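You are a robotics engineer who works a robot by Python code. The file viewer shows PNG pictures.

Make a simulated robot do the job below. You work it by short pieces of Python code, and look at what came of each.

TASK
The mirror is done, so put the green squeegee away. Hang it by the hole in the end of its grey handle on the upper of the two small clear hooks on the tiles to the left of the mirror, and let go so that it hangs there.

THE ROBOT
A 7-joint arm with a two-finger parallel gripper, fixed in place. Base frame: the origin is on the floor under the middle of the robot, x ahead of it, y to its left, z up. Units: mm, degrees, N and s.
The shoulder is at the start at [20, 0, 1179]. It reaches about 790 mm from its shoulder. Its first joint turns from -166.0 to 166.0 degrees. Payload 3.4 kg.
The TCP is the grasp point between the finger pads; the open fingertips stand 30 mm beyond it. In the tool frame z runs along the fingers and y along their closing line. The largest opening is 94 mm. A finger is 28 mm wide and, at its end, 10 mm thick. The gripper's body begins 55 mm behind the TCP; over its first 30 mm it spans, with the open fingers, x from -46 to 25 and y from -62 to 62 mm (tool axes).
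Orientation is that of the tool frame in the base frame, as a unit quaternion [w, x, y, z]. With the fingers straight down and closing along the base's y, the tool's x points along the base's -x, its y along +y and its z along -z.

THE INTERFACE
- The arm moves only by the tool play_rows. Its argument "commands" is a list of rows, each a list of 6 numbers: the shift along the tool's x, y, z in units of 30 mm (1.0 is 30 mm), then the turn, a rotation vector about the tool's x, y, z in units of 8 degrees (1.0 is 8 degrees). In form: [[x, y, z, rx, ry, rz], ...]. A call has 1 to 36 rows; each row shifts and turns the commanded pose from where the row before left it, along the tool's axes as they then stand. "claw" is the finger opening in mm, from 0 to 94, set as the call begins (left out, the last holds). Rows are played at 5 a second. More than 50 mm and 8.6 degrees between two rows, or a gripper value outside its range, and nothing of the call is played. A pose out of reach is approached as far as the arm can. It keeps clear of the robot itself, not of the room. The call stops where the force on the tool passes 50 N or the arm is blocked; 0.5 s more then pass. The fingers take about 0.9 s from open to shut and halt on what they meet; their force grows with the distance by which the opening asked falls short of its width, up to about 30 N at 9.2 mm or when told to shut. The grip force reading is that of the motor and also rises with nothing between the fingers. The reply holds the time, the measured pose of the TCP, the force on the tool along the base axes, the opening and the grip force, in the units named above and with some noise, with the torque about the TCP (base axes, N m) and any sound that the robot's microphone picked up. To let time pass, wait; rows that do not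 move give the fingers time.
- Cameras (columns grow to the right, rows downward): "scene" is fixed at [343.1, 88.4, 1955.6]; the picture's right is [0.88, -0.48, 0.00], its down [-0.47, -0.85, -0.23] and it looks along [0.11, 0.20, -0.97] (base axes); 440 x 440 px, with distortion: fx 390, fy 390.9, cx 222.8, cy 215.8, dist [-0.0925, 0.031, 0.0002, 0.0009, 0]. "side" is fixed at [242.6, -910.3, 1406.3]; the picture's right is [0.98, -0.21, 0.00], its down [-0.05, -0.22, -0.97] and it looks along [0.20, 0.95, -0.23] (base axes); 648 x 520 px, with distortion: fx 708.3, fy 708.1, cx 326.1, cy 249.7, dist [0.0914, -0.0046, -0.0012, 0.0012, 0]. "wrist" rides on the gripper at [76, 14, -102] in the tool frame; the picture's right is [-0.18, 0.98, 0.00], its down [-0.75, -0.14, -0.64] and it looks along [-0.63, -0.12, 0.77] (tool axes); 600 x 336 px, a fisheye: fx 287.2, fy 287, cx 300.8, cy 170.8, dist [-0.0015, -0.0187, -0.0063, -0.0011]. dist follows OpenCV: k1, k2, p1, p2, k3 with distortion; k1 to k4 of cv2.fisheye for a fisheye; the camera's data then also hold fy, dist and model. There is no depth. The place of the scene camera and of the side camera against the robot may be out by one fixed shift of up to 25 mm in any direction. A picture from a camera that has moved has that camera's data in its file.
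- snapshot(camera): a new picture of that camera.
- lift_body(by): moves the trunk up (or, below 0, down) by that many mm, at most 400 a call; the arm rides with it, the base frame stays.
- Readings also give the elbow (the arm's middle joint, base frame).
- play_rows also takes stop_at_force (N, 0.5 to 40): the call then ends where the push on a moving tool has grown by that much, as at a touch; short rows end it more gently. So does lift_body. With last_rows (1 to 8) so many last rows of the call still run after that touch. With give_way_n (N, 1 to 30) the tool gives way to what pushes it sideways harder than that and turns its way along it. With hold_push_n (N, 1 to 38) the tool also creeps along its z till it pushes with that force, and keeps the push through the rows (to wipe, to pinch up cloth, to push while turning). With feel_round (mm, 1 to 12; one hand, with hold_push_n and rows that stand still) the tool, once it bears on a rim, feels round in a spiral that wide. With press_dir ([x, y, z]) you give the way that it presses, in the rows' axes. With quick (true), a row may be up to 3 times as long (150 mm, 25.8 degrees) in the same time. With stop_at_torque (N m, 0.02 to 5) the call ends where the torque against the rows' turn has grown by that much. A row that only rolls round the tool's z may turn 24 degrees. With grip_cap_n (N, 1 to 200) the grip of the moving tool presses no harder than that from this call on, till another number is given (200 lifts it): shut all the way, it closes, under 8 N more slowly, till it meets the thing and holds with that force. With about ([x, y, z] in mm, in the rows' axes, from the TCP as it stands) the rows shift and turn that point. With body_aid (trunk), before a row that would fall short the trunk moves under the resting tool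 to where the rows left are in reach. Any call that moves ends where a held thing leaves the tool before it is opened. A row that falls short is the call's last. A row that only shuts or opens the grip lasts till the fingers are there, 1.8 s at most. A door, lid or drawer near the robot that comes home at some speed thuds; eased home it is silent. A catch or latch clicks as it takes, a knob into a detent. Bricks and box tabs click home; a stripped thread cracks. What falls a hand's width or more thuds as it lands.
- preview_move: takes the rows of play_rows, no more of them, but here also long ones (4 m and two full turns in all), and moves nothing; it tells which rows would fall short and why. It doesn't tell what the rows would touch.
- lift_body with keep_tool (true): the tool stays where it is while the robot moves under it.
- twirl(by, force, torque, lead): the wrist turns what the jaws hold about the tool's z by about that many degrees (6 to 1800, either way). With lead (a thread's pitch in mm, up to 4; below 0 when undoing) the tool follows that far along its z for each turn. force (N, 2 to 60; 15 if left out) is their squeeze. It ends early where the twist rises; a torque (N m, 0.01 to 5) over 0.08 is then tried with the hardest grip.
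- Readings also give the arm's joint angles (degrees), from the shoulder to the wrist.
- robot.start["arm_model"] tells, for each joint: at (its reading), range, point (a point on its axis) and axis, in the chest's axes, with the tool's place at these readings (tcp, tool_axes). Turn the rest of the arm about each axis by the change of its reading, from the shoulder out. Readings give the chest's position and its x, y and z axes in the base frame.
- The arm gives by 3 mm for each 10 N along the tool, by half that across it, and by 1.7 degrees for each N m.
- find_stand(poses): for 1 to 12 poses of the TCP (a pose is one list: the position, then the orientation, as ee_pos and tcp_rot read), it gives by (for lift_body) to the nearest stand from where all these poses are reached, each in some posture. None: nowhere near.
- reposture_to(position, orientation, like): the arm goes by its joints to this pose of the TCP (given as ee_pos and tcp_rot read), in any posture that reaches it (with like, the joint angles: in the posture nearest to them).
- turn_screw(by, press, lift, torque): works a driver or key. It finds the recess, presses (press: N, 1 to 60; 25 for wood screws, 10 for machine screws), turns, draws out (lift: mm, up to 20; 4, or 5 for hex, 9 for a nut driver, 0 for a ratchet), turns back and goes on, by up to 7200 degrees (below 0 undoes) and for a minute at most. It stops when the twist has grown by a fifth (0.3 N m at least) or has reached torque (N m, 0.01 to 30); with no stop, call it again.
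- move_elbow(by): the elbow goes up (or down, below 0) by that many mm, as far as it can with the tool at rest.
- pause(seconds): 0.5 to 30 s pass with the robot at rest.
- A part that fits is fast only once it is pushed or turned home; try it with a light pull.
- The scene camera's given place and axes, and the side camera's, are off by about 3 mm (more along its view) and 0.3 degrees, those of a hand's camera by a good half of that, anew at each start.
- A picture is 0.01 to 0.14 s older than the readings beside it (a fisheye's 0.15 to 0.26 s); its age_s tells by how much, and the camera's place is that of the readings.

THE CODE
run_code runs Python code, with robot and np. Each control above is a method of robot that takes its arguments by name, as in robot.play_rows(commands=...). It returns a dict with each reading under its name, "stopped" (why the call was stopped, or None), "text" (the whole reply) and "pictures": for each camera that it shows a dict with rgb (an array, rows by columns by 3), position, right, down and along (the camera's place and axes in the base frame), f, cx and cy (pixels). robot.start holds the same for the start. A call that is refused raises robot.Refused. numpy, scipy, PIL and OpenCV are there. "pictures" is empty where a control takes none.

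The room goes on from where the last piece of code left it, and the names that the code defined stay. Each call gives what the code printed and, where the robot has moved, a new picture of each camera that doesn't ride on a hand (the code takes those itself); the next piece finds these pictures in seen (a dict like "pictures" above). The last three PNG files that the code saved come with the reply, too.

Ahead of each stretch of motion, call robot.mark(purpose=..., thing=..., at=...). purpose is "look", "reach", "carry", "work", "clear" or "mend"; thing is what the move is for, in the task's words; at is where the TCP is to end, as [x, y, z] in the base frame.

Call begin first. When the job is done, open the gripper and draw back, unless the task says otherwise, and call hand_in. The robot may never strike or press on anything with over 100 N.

Request:
begin()

```text
The code runs in /workdir/runs/start0.
t: 0.0
ee_pos: [282.3, 27.3, 1401.9]
tcp_rot: [-0.001, 0.0, 1.0, -0.001]
wrist_force: [-1.0, 0.5, 0.4]
wrist_torque: [-0.02, -0.01, 0.01]
finger_gap: 94.2
grip_force: 0.2
joint angles: [12.2, -1.6, 17.8, 75.0, 1.7, 106.5, 3.9]
elbow: [45.7, 6.2, 1502.5]
trunk travel left (down, up): [-299.0, 87.0]
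chest position: [0.4, 1.0, 1179.3]
chest axes: [[1.0, 0.0004, -0.0008], [-0.0004, 1.0, -0.0008], [0.0008, 0.0008, 1.0]]
at 0 s; pictures: scene, side
```

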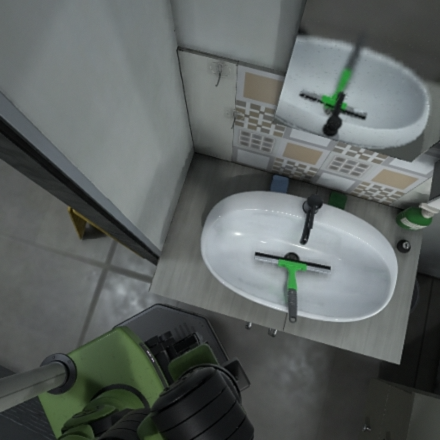

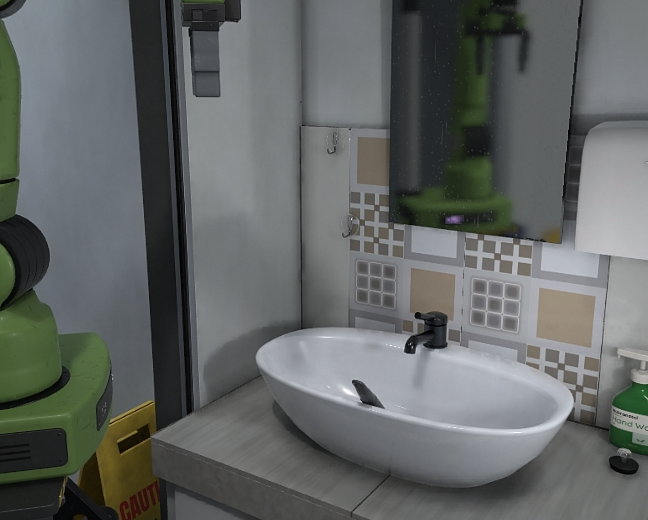

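```python
from PIL import Image
import cv2
print(robot.start.keys())
for k,v in robot.start.items():
    if k!='pictures': print(k, v)
for k,p in robot.start['pictures'].items():
    print(k, {a:b for a,b in p.items() if a!='rgb'})
def crop(p, box, s, name):
    im=Image.fromarray(p['rgb'] if isinstance(p,dict) else p).crop(box)
    im=im.resize((im.width*s, im.height*s), Image.BICUBIC); im.save(name)
P=robot.start['pictures']
crop(P['scene'],(190,170,360,340),6,'a.png')
crop(P['side'],(300,110,400,260),7,'b.png')
w=robot.snapshot(camera='wrist')
print(w['text'])
pw=w['pictures']['wrist']
print({a:b for a,b in pw.items() if a!='rgb'})
crop(pw,(0,0,600,336),2,'c.png')
```

```text
dict_keys(['stopped', 'text', 't', 'ee_pos', 'tcp_rot', 'wrist_force', 'wrist_torque', 'finger_gap', 'grip_force', 'joint angles', 'elbow', 'trunk travel left (down, up)', 'chest position', 'chest axes', 'pictures', 'arm_model'])
stopped None
text t: 0.0
ee_pos: [282.3, 27.3, 1401.9]
tcp_rot: [-0.001, 0.0, 1.0, -0.001]
wrist_force: [-1.0, 0.5, 0.4]
wrist_torque: [-0.02, -0.01, 0.01]
finger_gap: 94.2
grip_force: 0.2
joint angles: [12.2, -1.6, 17.8, 75.0, 1.7, 106.5, 3.9]
elbow: [45.7, 6.2, 1502.5]
trunk travel left (down, up): [-299.0, 87.0]
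chest position: [0.4, 1.0, 1179.3]
chest axes: [[1.0, 0.0004, -0.0008], [-0.0004, 1.0, -0.0008], [0.0008, 0.0008, 1.0]]
t 0.0
ee_pos [282.3, 27.3, 1401.9]
tcp_rot [-0.001, 0.0, 1.0, -0.001]
wrist_force [-1.0, 0.5, 0.4]
wrist_torque [-0.02, -0.01, 0.01]
finger_gap 94.2
grip_force 0.2
joint angles [12.2, -1.6, 17.8, 75.0, 1.7, 106.5, 3.9]
elbow [45.7, 6.2, 1502.5]
trunk travel left (down, up) [-299.0, 87.0]
chest position [0.4, 1.0, 1179.3]
chest axes [[1.0, 0.0004, -0.0008], [-0.0004, 1.0, -0.0008], [0.0008, 0.0008, 1.0]]
arm_model {'at': [12.21, -1.58, 17.81, 75.02, 1.69, 106.49, 3.95], 'range': [[-164.0, 164.0], [-84.0, 118.0], [-147.0, 147.0], [2.0, 147.0], [-84.0, 84.0], [-115.0, 115.0], [-172.0, 172.0]], 'point': [[19.2, -0.8, -153.5], [19.1, -0.9, 0.8], [16.4, -0.5, 97.3], [44.5, 4.0, 323.5], [211.4, 21.0, 409.3], [280.1, 25.8, 429.7], [280.1, 25.8, 359.7]], 'axis': [[0.0008, 0.0008, -1.0], [0.2115, 0.9774, 0.0009], [-0.0277, 0.005, 0.9996], [-0.0973, 0.9952, -0.0077], [0.2839, 0.0203, -0.9586], [-0.0692, 0.9976, 0.0007], [0.0006, 0.0007, -1.0]], 'slides': [False, False, False, False, False, False, False], 'tcp': [280.2, 25.9, 224.7], 'tool_axes': [[-1.0, -0.0004, -0.0006], [-0.0004, 1.0, 0.0007], [0.0006, 0.0007, -1.0]]}
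scene {'position': array([ 343.1,   88.4, 1955.6]), 'right': array([ 0.8757, -0.4829,  0.    ]), 'down': array([-0.4695, -0.8513, -0.2341]), 'along': array([ 0.1131,  0.205 , -0.9722]), 'f': 390.0, 'cx': 222.8, 'cy': 215.8, 'fy': 390.9, 'dist': array([-0.0925,  0.031 ,  0.0002,  0.0009,  0.    ]), 'model': 'radial', 'age_s': 0.043}
wrist {'position': array([ 206.8,   43.4, 1505.3]), 'right': array([1.830e-01, 9.832e-01, 2.000e-04]), 'down': array([ 0.754 , -0.1405,  0.6417]), 'along': array([ 0.6309, -0.1173, -0.767 ]), 'f': 287.2, 'cx': 300.8, 'cy': 170.8, 'fy': 287.0, 'dist': array([-0.0015, -0.0187, -0.0063, -0.0011]), 'model': 'fisheye', 'age_s': 0.204}
side {'position': array([ 242.6, -910.3, 1406.3]), 'right': array([ 0.9782, -0.2076,  0.    ]), 'down': array([-0.0477, -0.2246, -0.9733]), 'along': array([ 0.2021,  0.9521, -0.2296]), 'f': 708.3, 'cx': 326.1, 'cy': 249.7, 'fy': 708.1, 'dist': array([ 0.0914, -0.0046, -0.0012,  0.0012,  0.    ]), 'model': 'radial', 'age_s': 0.027}
taken
{'position': array([ 206.8,   43.4, 1505.3]), 'right': array([1.830e-01, 9.832e-01, 2.000e-04]), 'down': array([ 0.754 , -0.1405,  0.6417]), 'along': array([ 0.6309, -0.1173, -0.767 ]), 'f': 287.2, 'cx': 300.8, 'cy': 170.8, 'fy': 287.0, 'dist': array([-0.0015, -0.0187, -0.0063, -0.0011]), 'model': 'fisheye', 'age_s': 0.204}
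at 0 s; pictures: a.png, b.png, c.png
```

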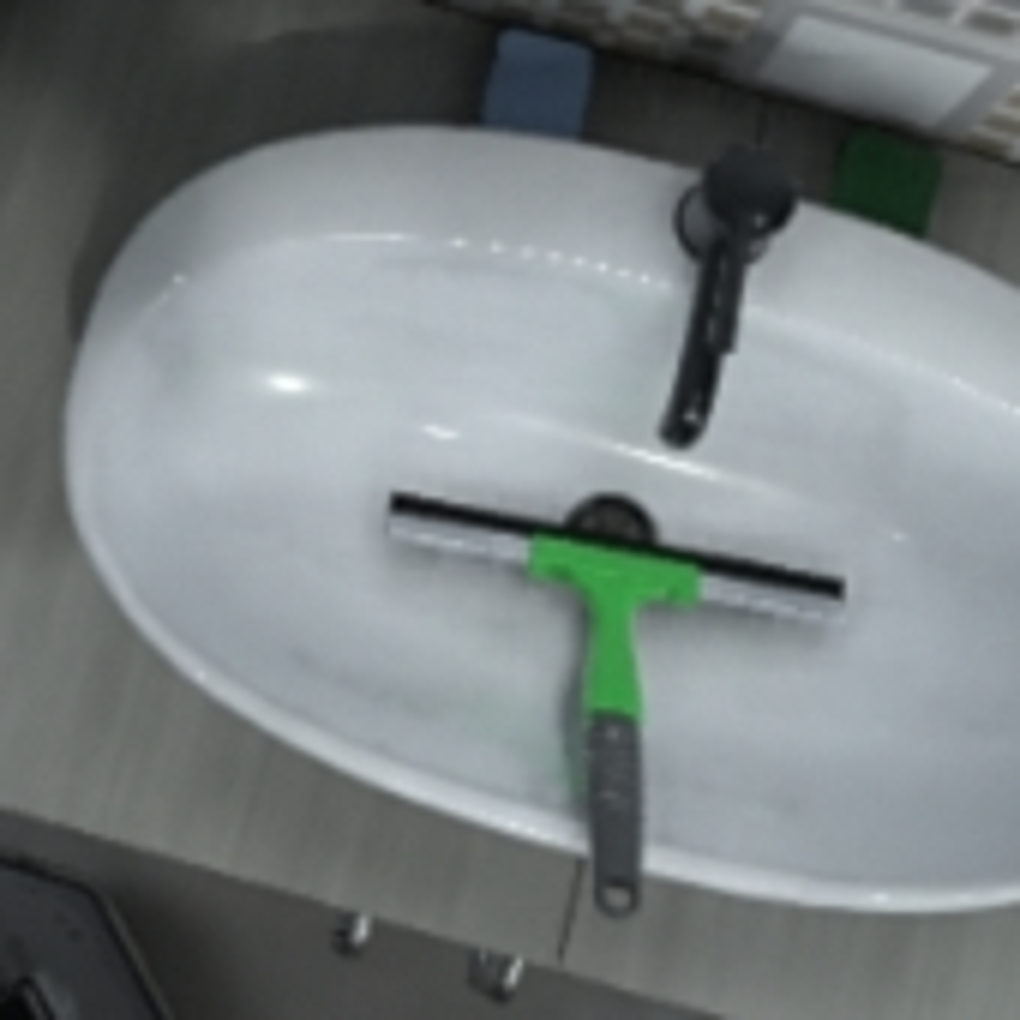

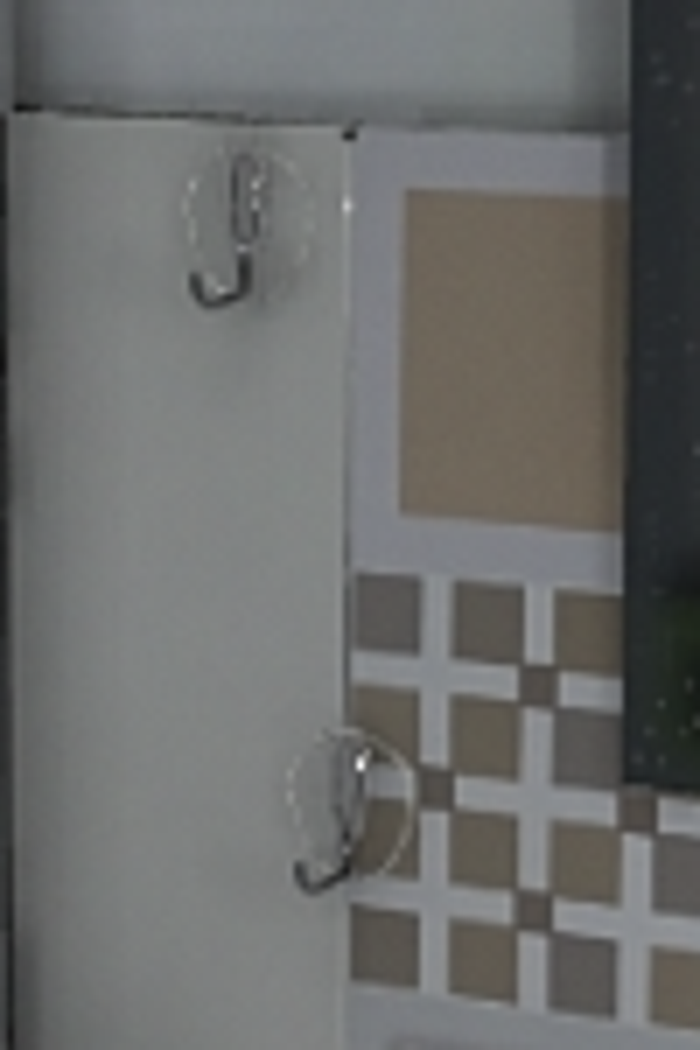

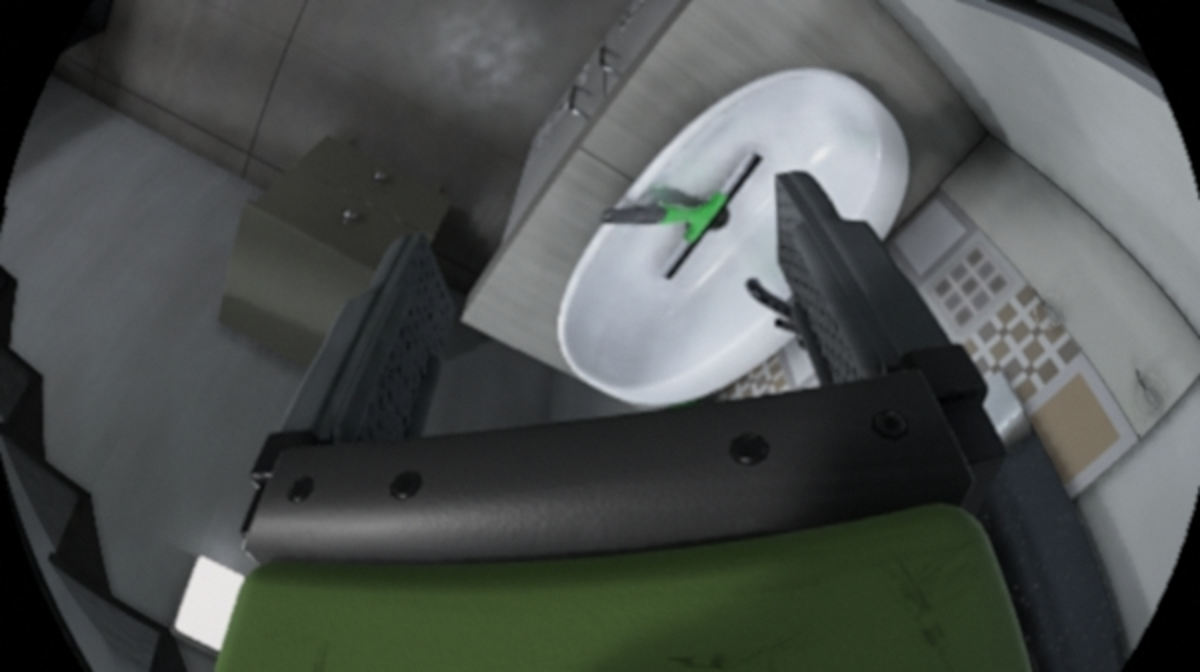

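```python
from scipy.spatial.transform import Rotation as Rot
from scipy.optimize import least_squares
from PIL import ImageDraw
def Kof(p): return np.array([[p['f'],0,p['cx']],[0,p['fy'],p['cy']],[0,0,1.]])
def Rof(p):
    M=np.array([p['right'],p['down'],p['along']]).T
    u,s,vt=np.linalg.svd(M); return u@vt
def ray(p,uv):
    pt=np.array(uv,float).reshape(1,1,2)
    if p['model']=='fisheye':
        x=(uv[0]-p['cx'])/p['f']; y=(uv[1]-p['cy'])/p['fy']; td=np.hypot(x,y); th=td; k=p['dist']
        for i in range(30):
            f=th*(1+k[0]*th**2+k[1]*th**4+k[2]*th**6+k[3]*th**8)-td
            df=1+3*k[0]*th**2+5*k[1]*th**4+7*k[2]*th**6+9*k[3]*th**8
            th-=f/df
        d=np.array([np.sin(th)*x/max(td,1e-9),np.sin(th)*y/max(td,1e-9),np.cos(th)])
    else:
        n=cv2.undistortPointsIter(pt,Kof(p),np.array(p['dist'],float),None,None,(3,50,1e-9)).ravel()
        d=np.array([n[0],n[1],1.])
    d=Rof(p)@d; return np.array(p['position'],float), d/np.linalg.norm(d)
def proj(p,X):
    X=np.atleast_2d(np.array(X,float)); c=(X-p['position'])@Rof(p); k=p['dist']
    if p['model']=='fisheye':
        r=np.hypot(c[:,0],c[:,1]); th=np.arctan2(r,c[:,2]); td=th*(1+k[0]*th**2+k[1]*th**4+k[2]*th**6+k[3]*th**8)
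        o=np.stack([p['f']*td*c[:,0]/r+p['cx'],p['fy']*td*c[:,1]/r+p['cy']],1)
    else:
        o=cv2.projectPoints(c.reshape(-1,1,3),np.zeros(3),np.zeros(3),Kof(p),np.array(k,float))[0].reshape(-1,2)
    return o if len(o)>1 else o[0]
def tri(obs):
    A=np.zeros((3,3));b=np.zeros(3);rs=[]
    for p,uv in obs:
        o,d=ray(p,uv);M=np.eye(3)-np.outer(d,d);A+=M;b+=M@o;rs.append((o,M))
    X=np.linalg.solve(A,b); return X,[round(float(np.linalg.norm(M@(X-o))),1) for o,M in rs]
def avg(cam,n=10):
    ps=[robot.snapshot(camera=cam)['pictures'][cam] for i in range(n)]
    p=dict(ps[-1]); p['rgbf']=np.mean([q['rgb'].astype(float) for q in ps],0); p['rgb']=p['rgbf'].round().astype(np.uint8)
    for k in ['position','right','down','along']: p[k]=np.mean([q[k] for q in ps],0)
    return p
def zoom(p,box,s,name=None,pts=None,grid=10,stretch=False,lines=None):
    x0,y0,x1,y1=box
    a=(p['rgbf'] if 'rgbf' in p else p['rgb'].astype(float))[y0:y1,x0:x1]
    if stretch:
        lo,hi=np.percentile(a,0.2),np.percentile(a,99.8); a=(a-lo)/(hi-lo)*255
    a=cv2.resize(a.astype(np.float32),None,fx=s,fy=s,interpolation=cv2.INTER_CUBIC)
    im=Image.fromarray(np.clip(a,0,255).astype(np.uint8)); d=ImageDraw.Draw(im)
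    T=lambda u,v:((u-x0+.5)*s,(v-y0+.5)*s)
    if grid:
        for u in range(-(-x0//grid)*grid,x1,grid):
            X=T(u,0)[0]; d.line([X,0,X,8],fill='yellow'); d.text((X+2,8),str(u),fill='yellow')
            for v in range(-(-y0//grid)*grid,y1,grid):
                X,Y=T(u,v); d.point([(X,Y),(X+1,Y),(X,Y+1),(X-1,Y),(X,Y-1)],fill='yellow')
        for v in range(-(-y0//grid)*grid,y1,grid):
            Y=T(0,v)[1]; d.line([0,Y,8,Y],fill='yellow'); d.text((10,Y-5),str(v),fill='yellow')
    if pts is not None:
        for u,v in np.atleast_2d(pts):
            X,Y=T(u,v); d.ellipse([X-2,Y-2,X+2,Y+2],outline='red')
    if lines is not None:
        for L in lines:
            d.line([T(u,v) for u,v in L],fill='red')
    if name: im.save(name)
    return im
def hcat(ims,name):
    W=sum(i.width for i in ims);H=max(i.height for i in ims);o=Image.new('RGB',(W,H));x=0
    for i in ims:o.paste(i,(x,0));x+=i.width
    o.save(name)
S0=avg('scene');D0=avg('side');W0=avg('wrist')
hcat([zoom(S0,(200,55,250,135),9,stretch=True),zoom(W0,(550,170,595,220),12,stretch=True),zoom(D0,(320,120,355,165),14,stretch=True)],'a.png')
hcat([zoom(S0,(248,240,338,330),9),zoom(W0,(295,65,390,145),9)],'b.png')
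zoom(D0,(330,300,470,430),7,'c.png')
```

```text
at 0 s; pictures: a.png, b.png, c.png
```

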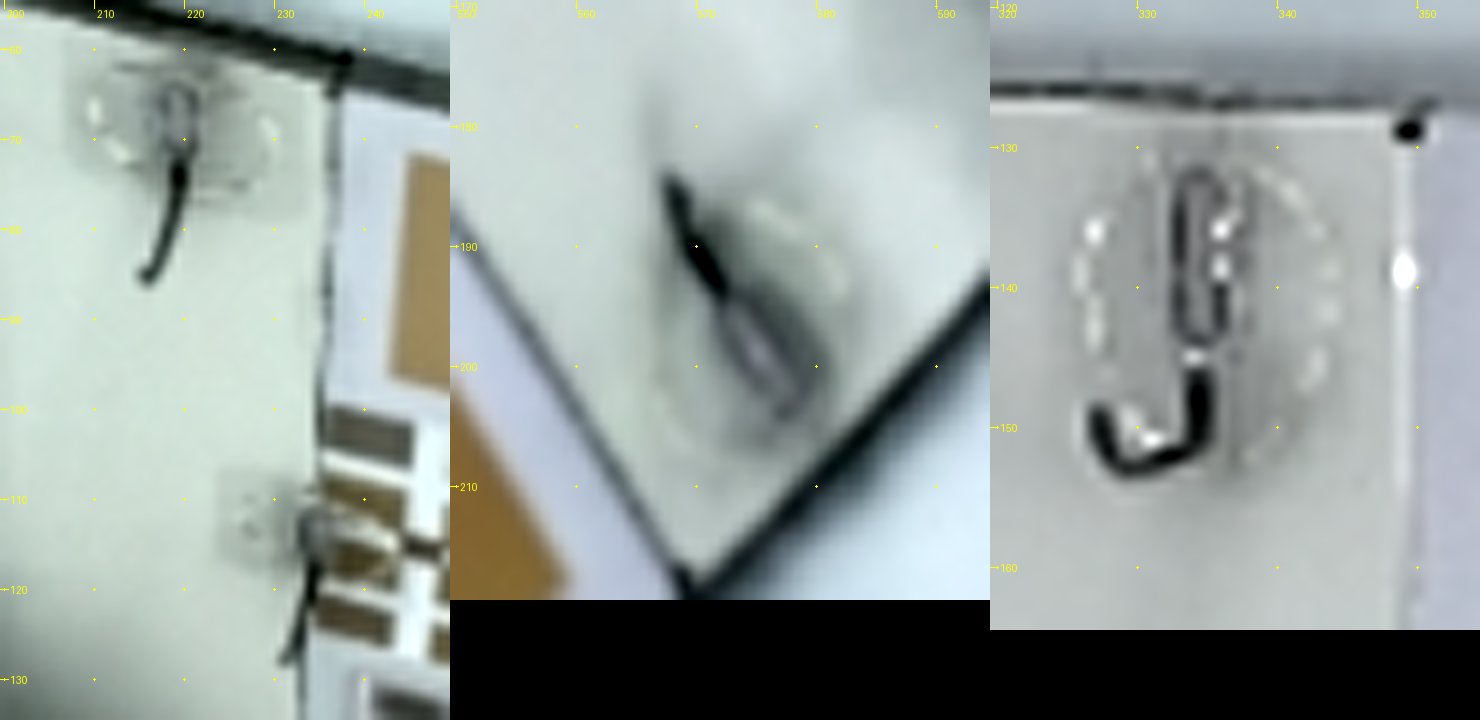

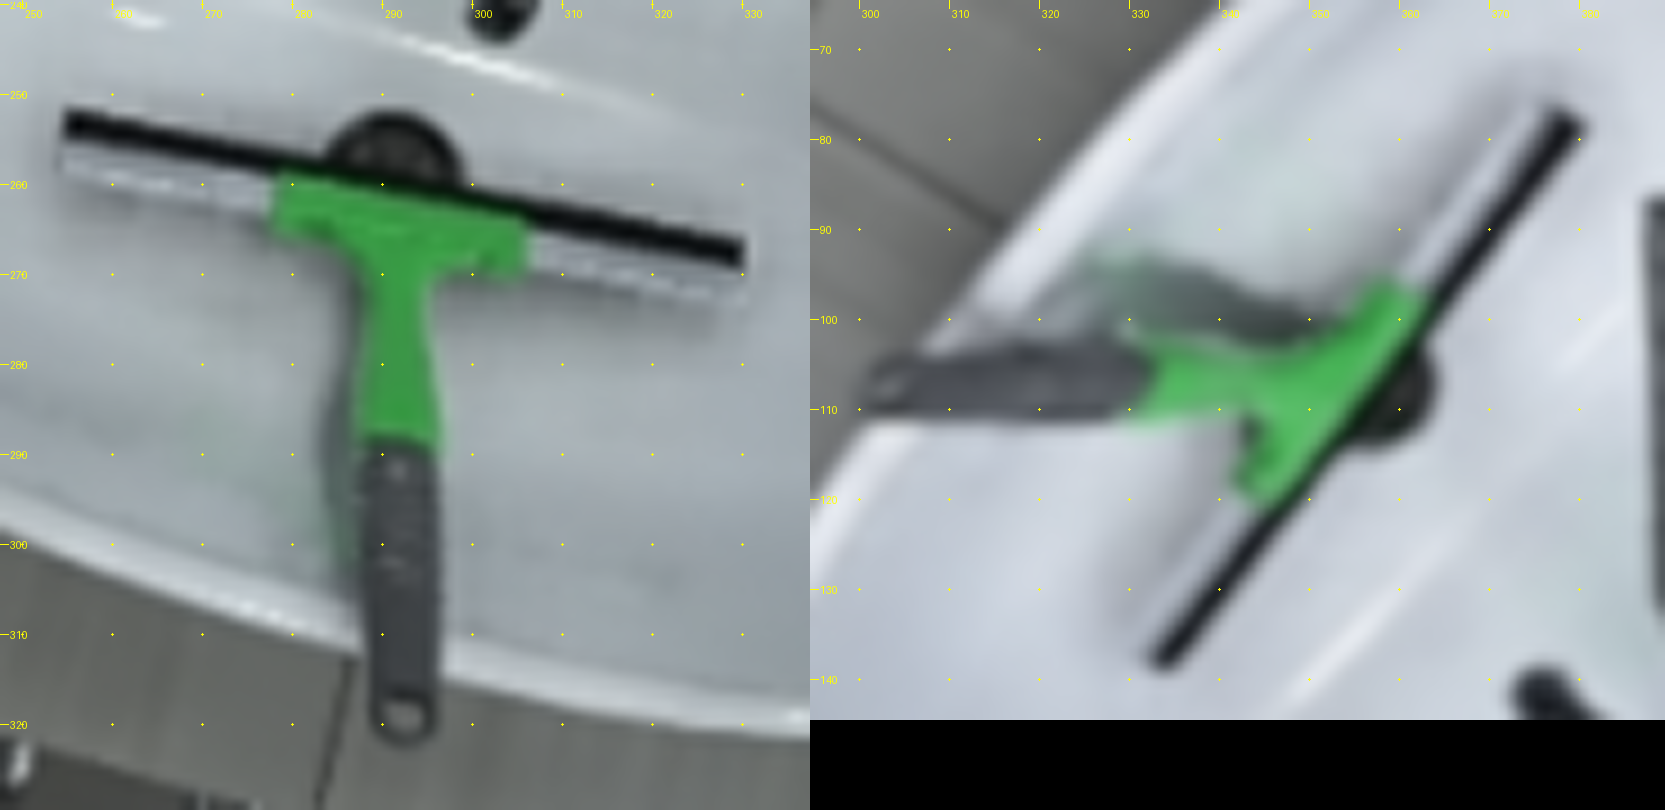

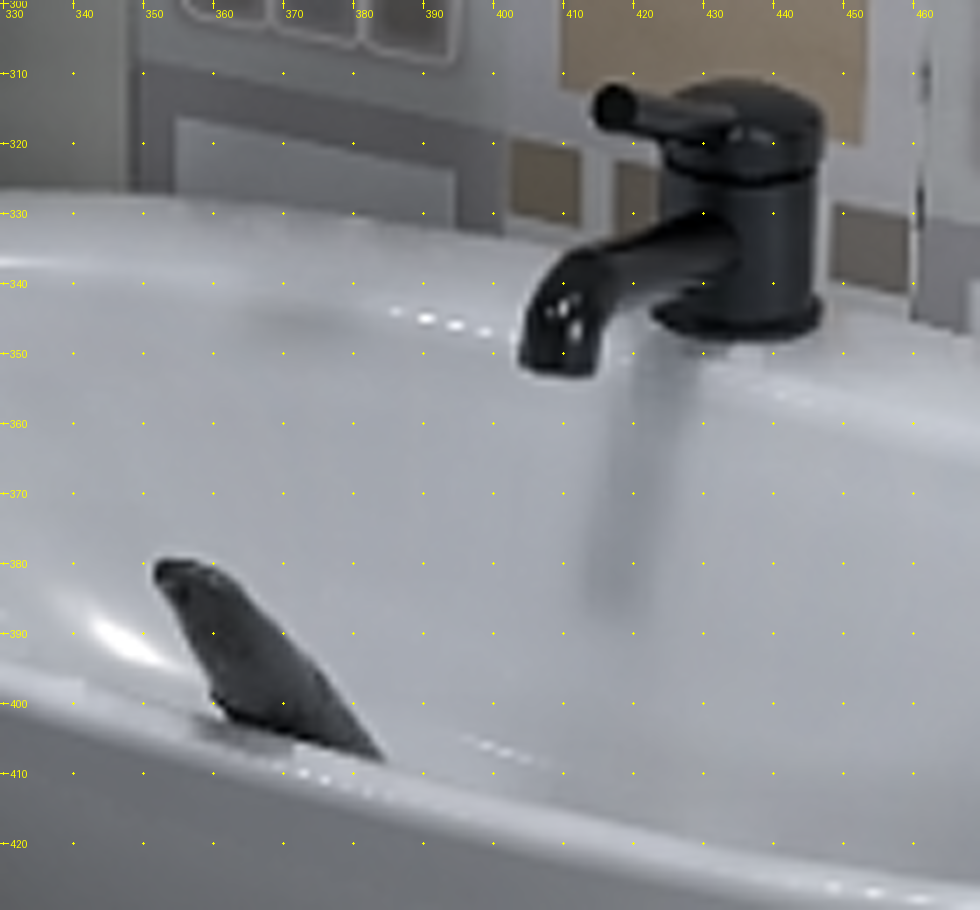

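```python
zoom(S0,(170,35,340,215),7,'a.png',stretch=True)
zoom(W0,(420,50,600,260),6,'b.png',stretch=True)
zoom(D0,(290,115,480,345),6,'c.png',stretch=True)
print('hooktip',tri([(S0,(215.5,85)),(D0,(327.3,148.7))]))
print('tilecorner',tri([(S0,(237.3,63)),(D0,(349.4,128.6))]),tri([(S0,(237.3,63)),(D0,(349.4,128.6)),(W0,(569,218))]))
print('handle end',tri([(S0,(292.5,322)),(D0,(354,380.5))]),tri([(S0,(292.5,322)),(D0,(354,380.5)),(W0,(301,108))]))
print('blade L',tri([(S0,(254.7,253)),(W0,(379,77.5))]),'R',tri([(S0,(330.2,267.6)),(W0,(333,138.7))]))
```

```text
hooktip (array([ 537.16606235,  469.01859782, 1278.47006248]), [0.6, 0.6])
tilecorner (array([ 583.27772704,  469.20685559, 1317.12343288]), [0.9, 0.9]) (array([ 582.46517436,  474.00540238, 1308.77467108]), [4.7, 7.9, 10.7])
handle end (array([ 472.85982184,  -17.63007003, 1001.94898561]), [1.1, 1.1]) (array([471.70001204, -11.2364397 , 997.04018153]), [7.6, 2.5, 8.6])
blade L (array([500.74140915, 188.77860383, 822.08430676]), [4.7, 4.7]) R (array([676.8708949 ,  45.57119394, 810.59954946]), [6.0, 6.0])
at 0 s; pictures: a.png, b.png, c.png
```

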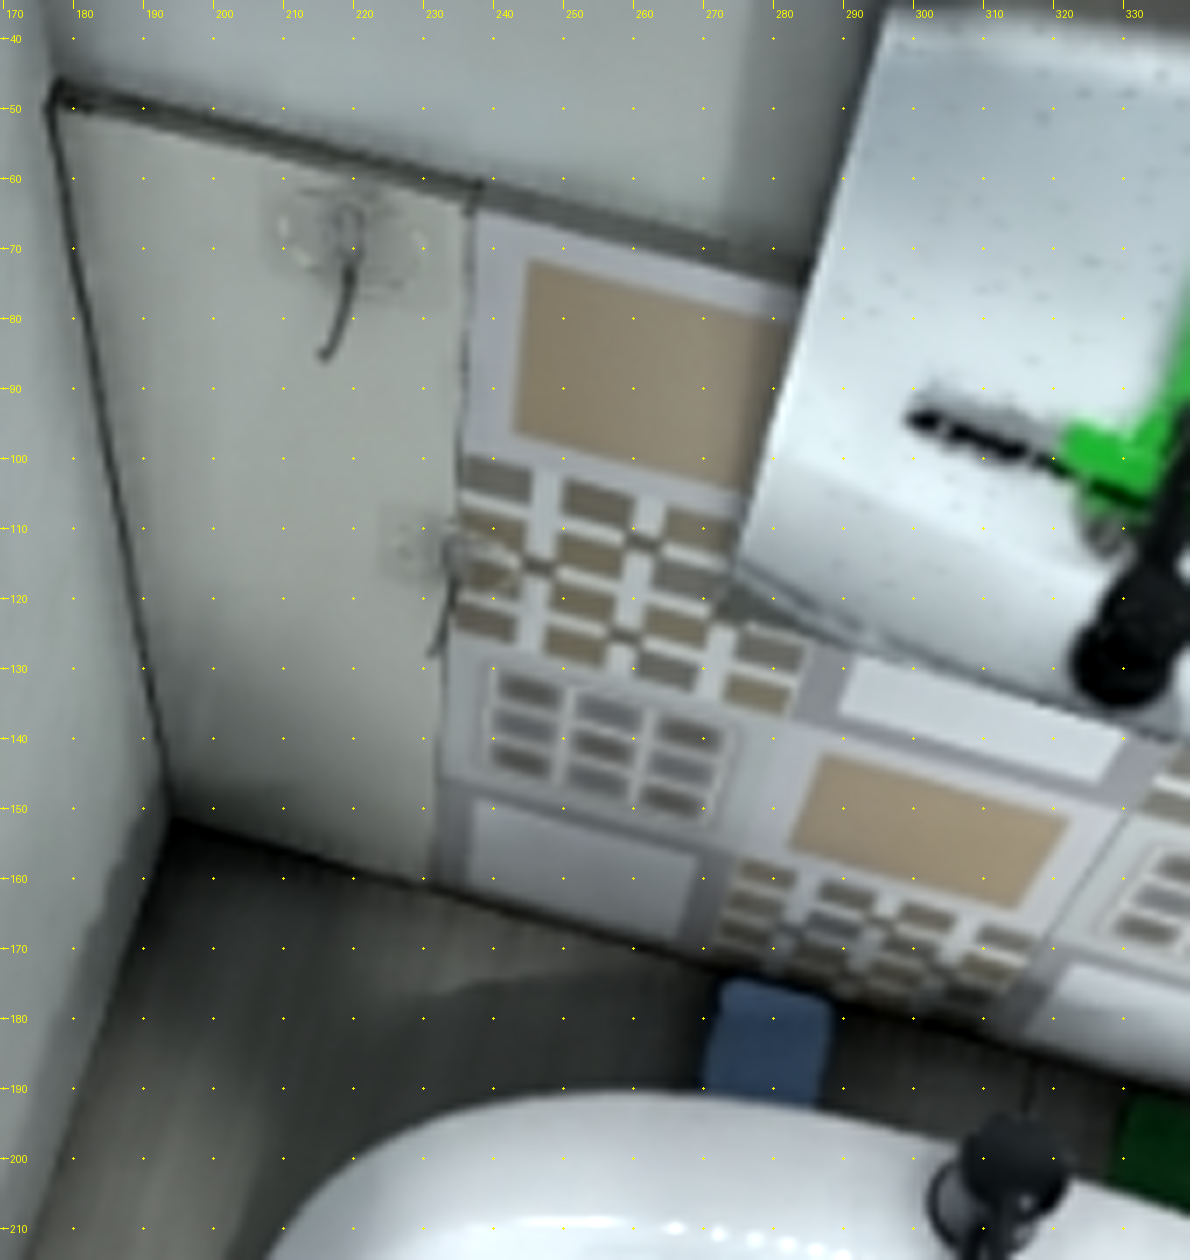

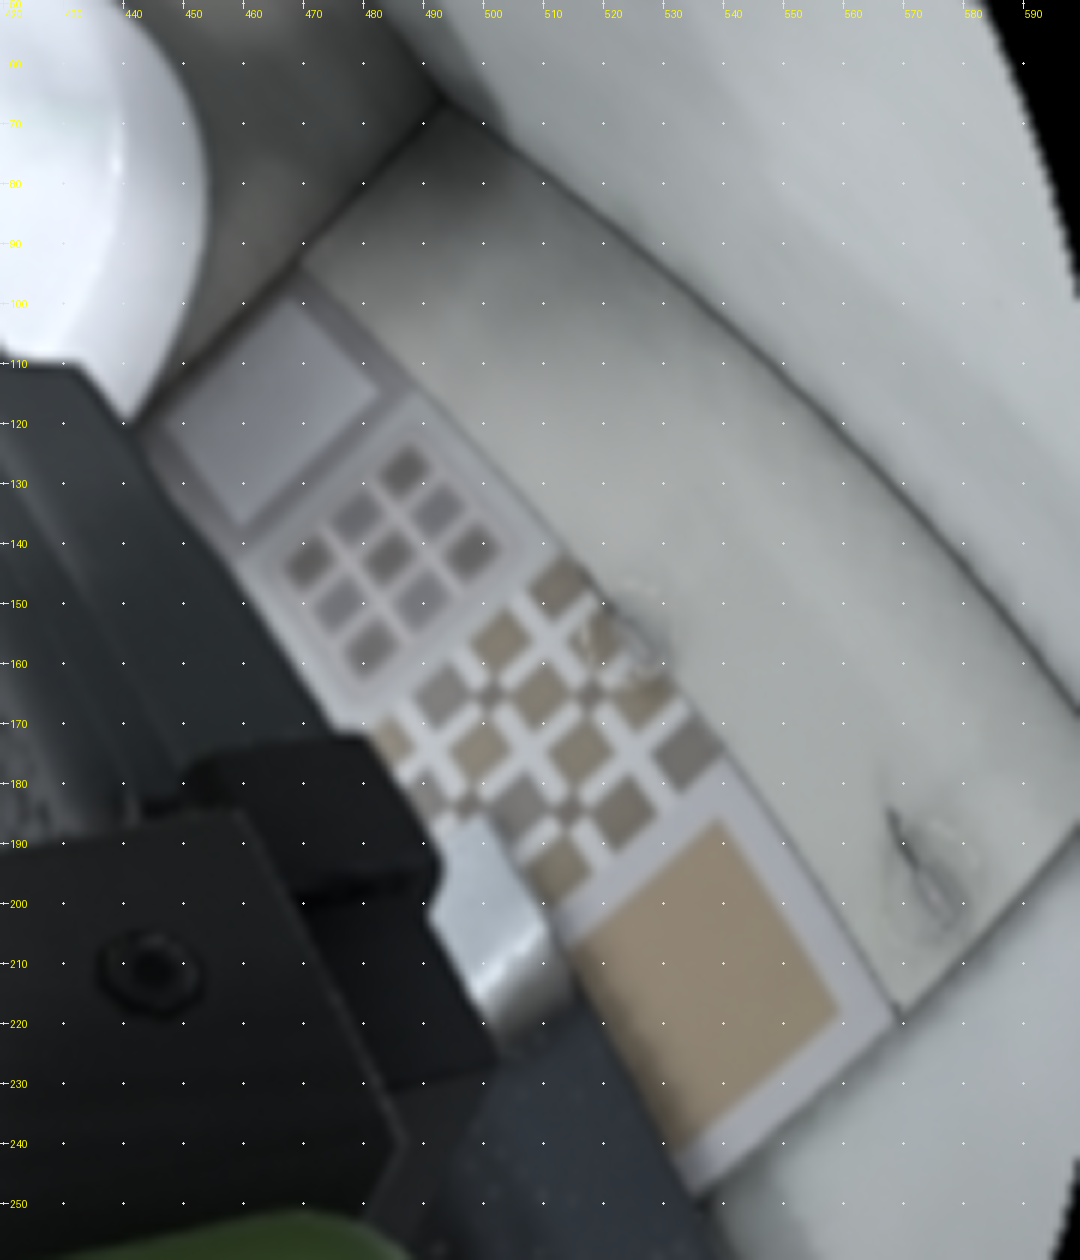

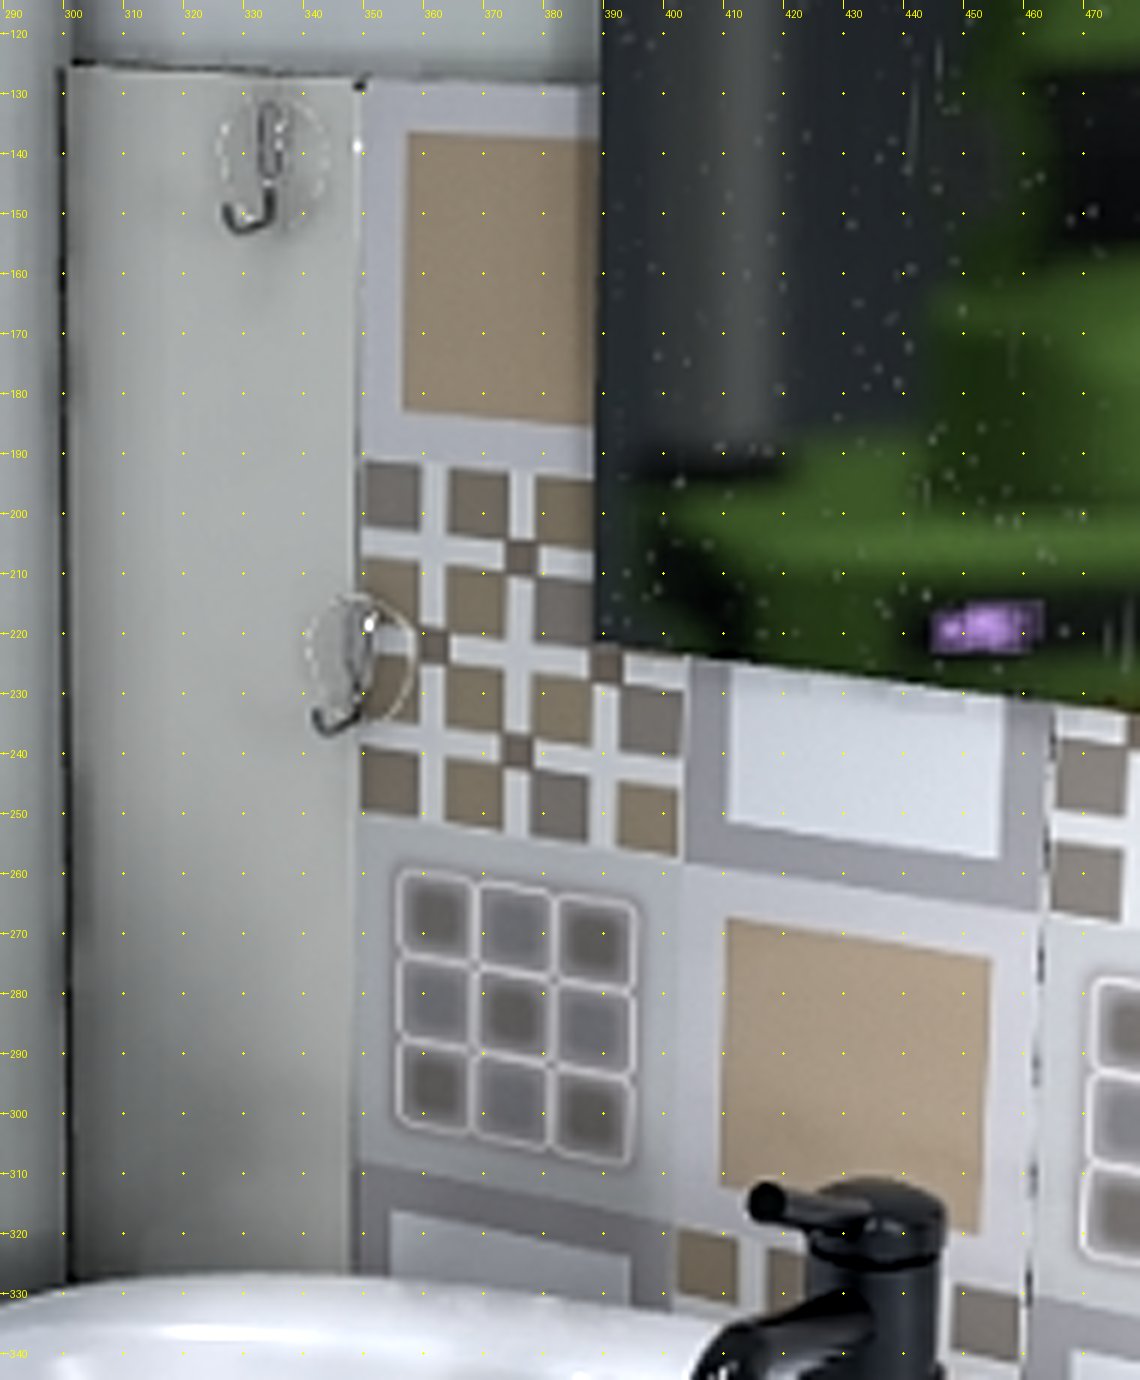

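```python
def q2R(q): return Rot.from_quat([q[1],q[2],q[3],q[0]]).as_matrix()
def R2q(R):
    q=Rot.from_matrix(R).as_quat(); return [float(q[3]),float(q[0]),float(q[1]),float(q[2])]
p0=np.array(robot.start['ee_pos']);R0=q2R(robot.start['tcp_rot'])
tips=[p0+R0@np.array([x,y,30]) for x in(-14,14) for y in (-57,-47,47,57)]
print(proj(D0,tips))
zoom(D0,(170,0,250,110),9,'a.png',pts=proj(D0,tips))
zoom(W0,(220,0,420,210),6,'b.png')
hcat([zoom(S0,(130,180,440,380),5,grid=20)],'c.png')
```

```text
[[217.81598144 110.95413624]
 [217.2967397  110.64394144]
 [212.91964523 108.02862769]
 [212.50158398 107.77879508]
 [194.06626683 110.96399536]
 [193.80494314 110.65089922]
 [191.60368689 108.01353525]
 [191.39359687 107.7618224 ]]
at 0 s; pictures: a.png, b.png, c.png
```

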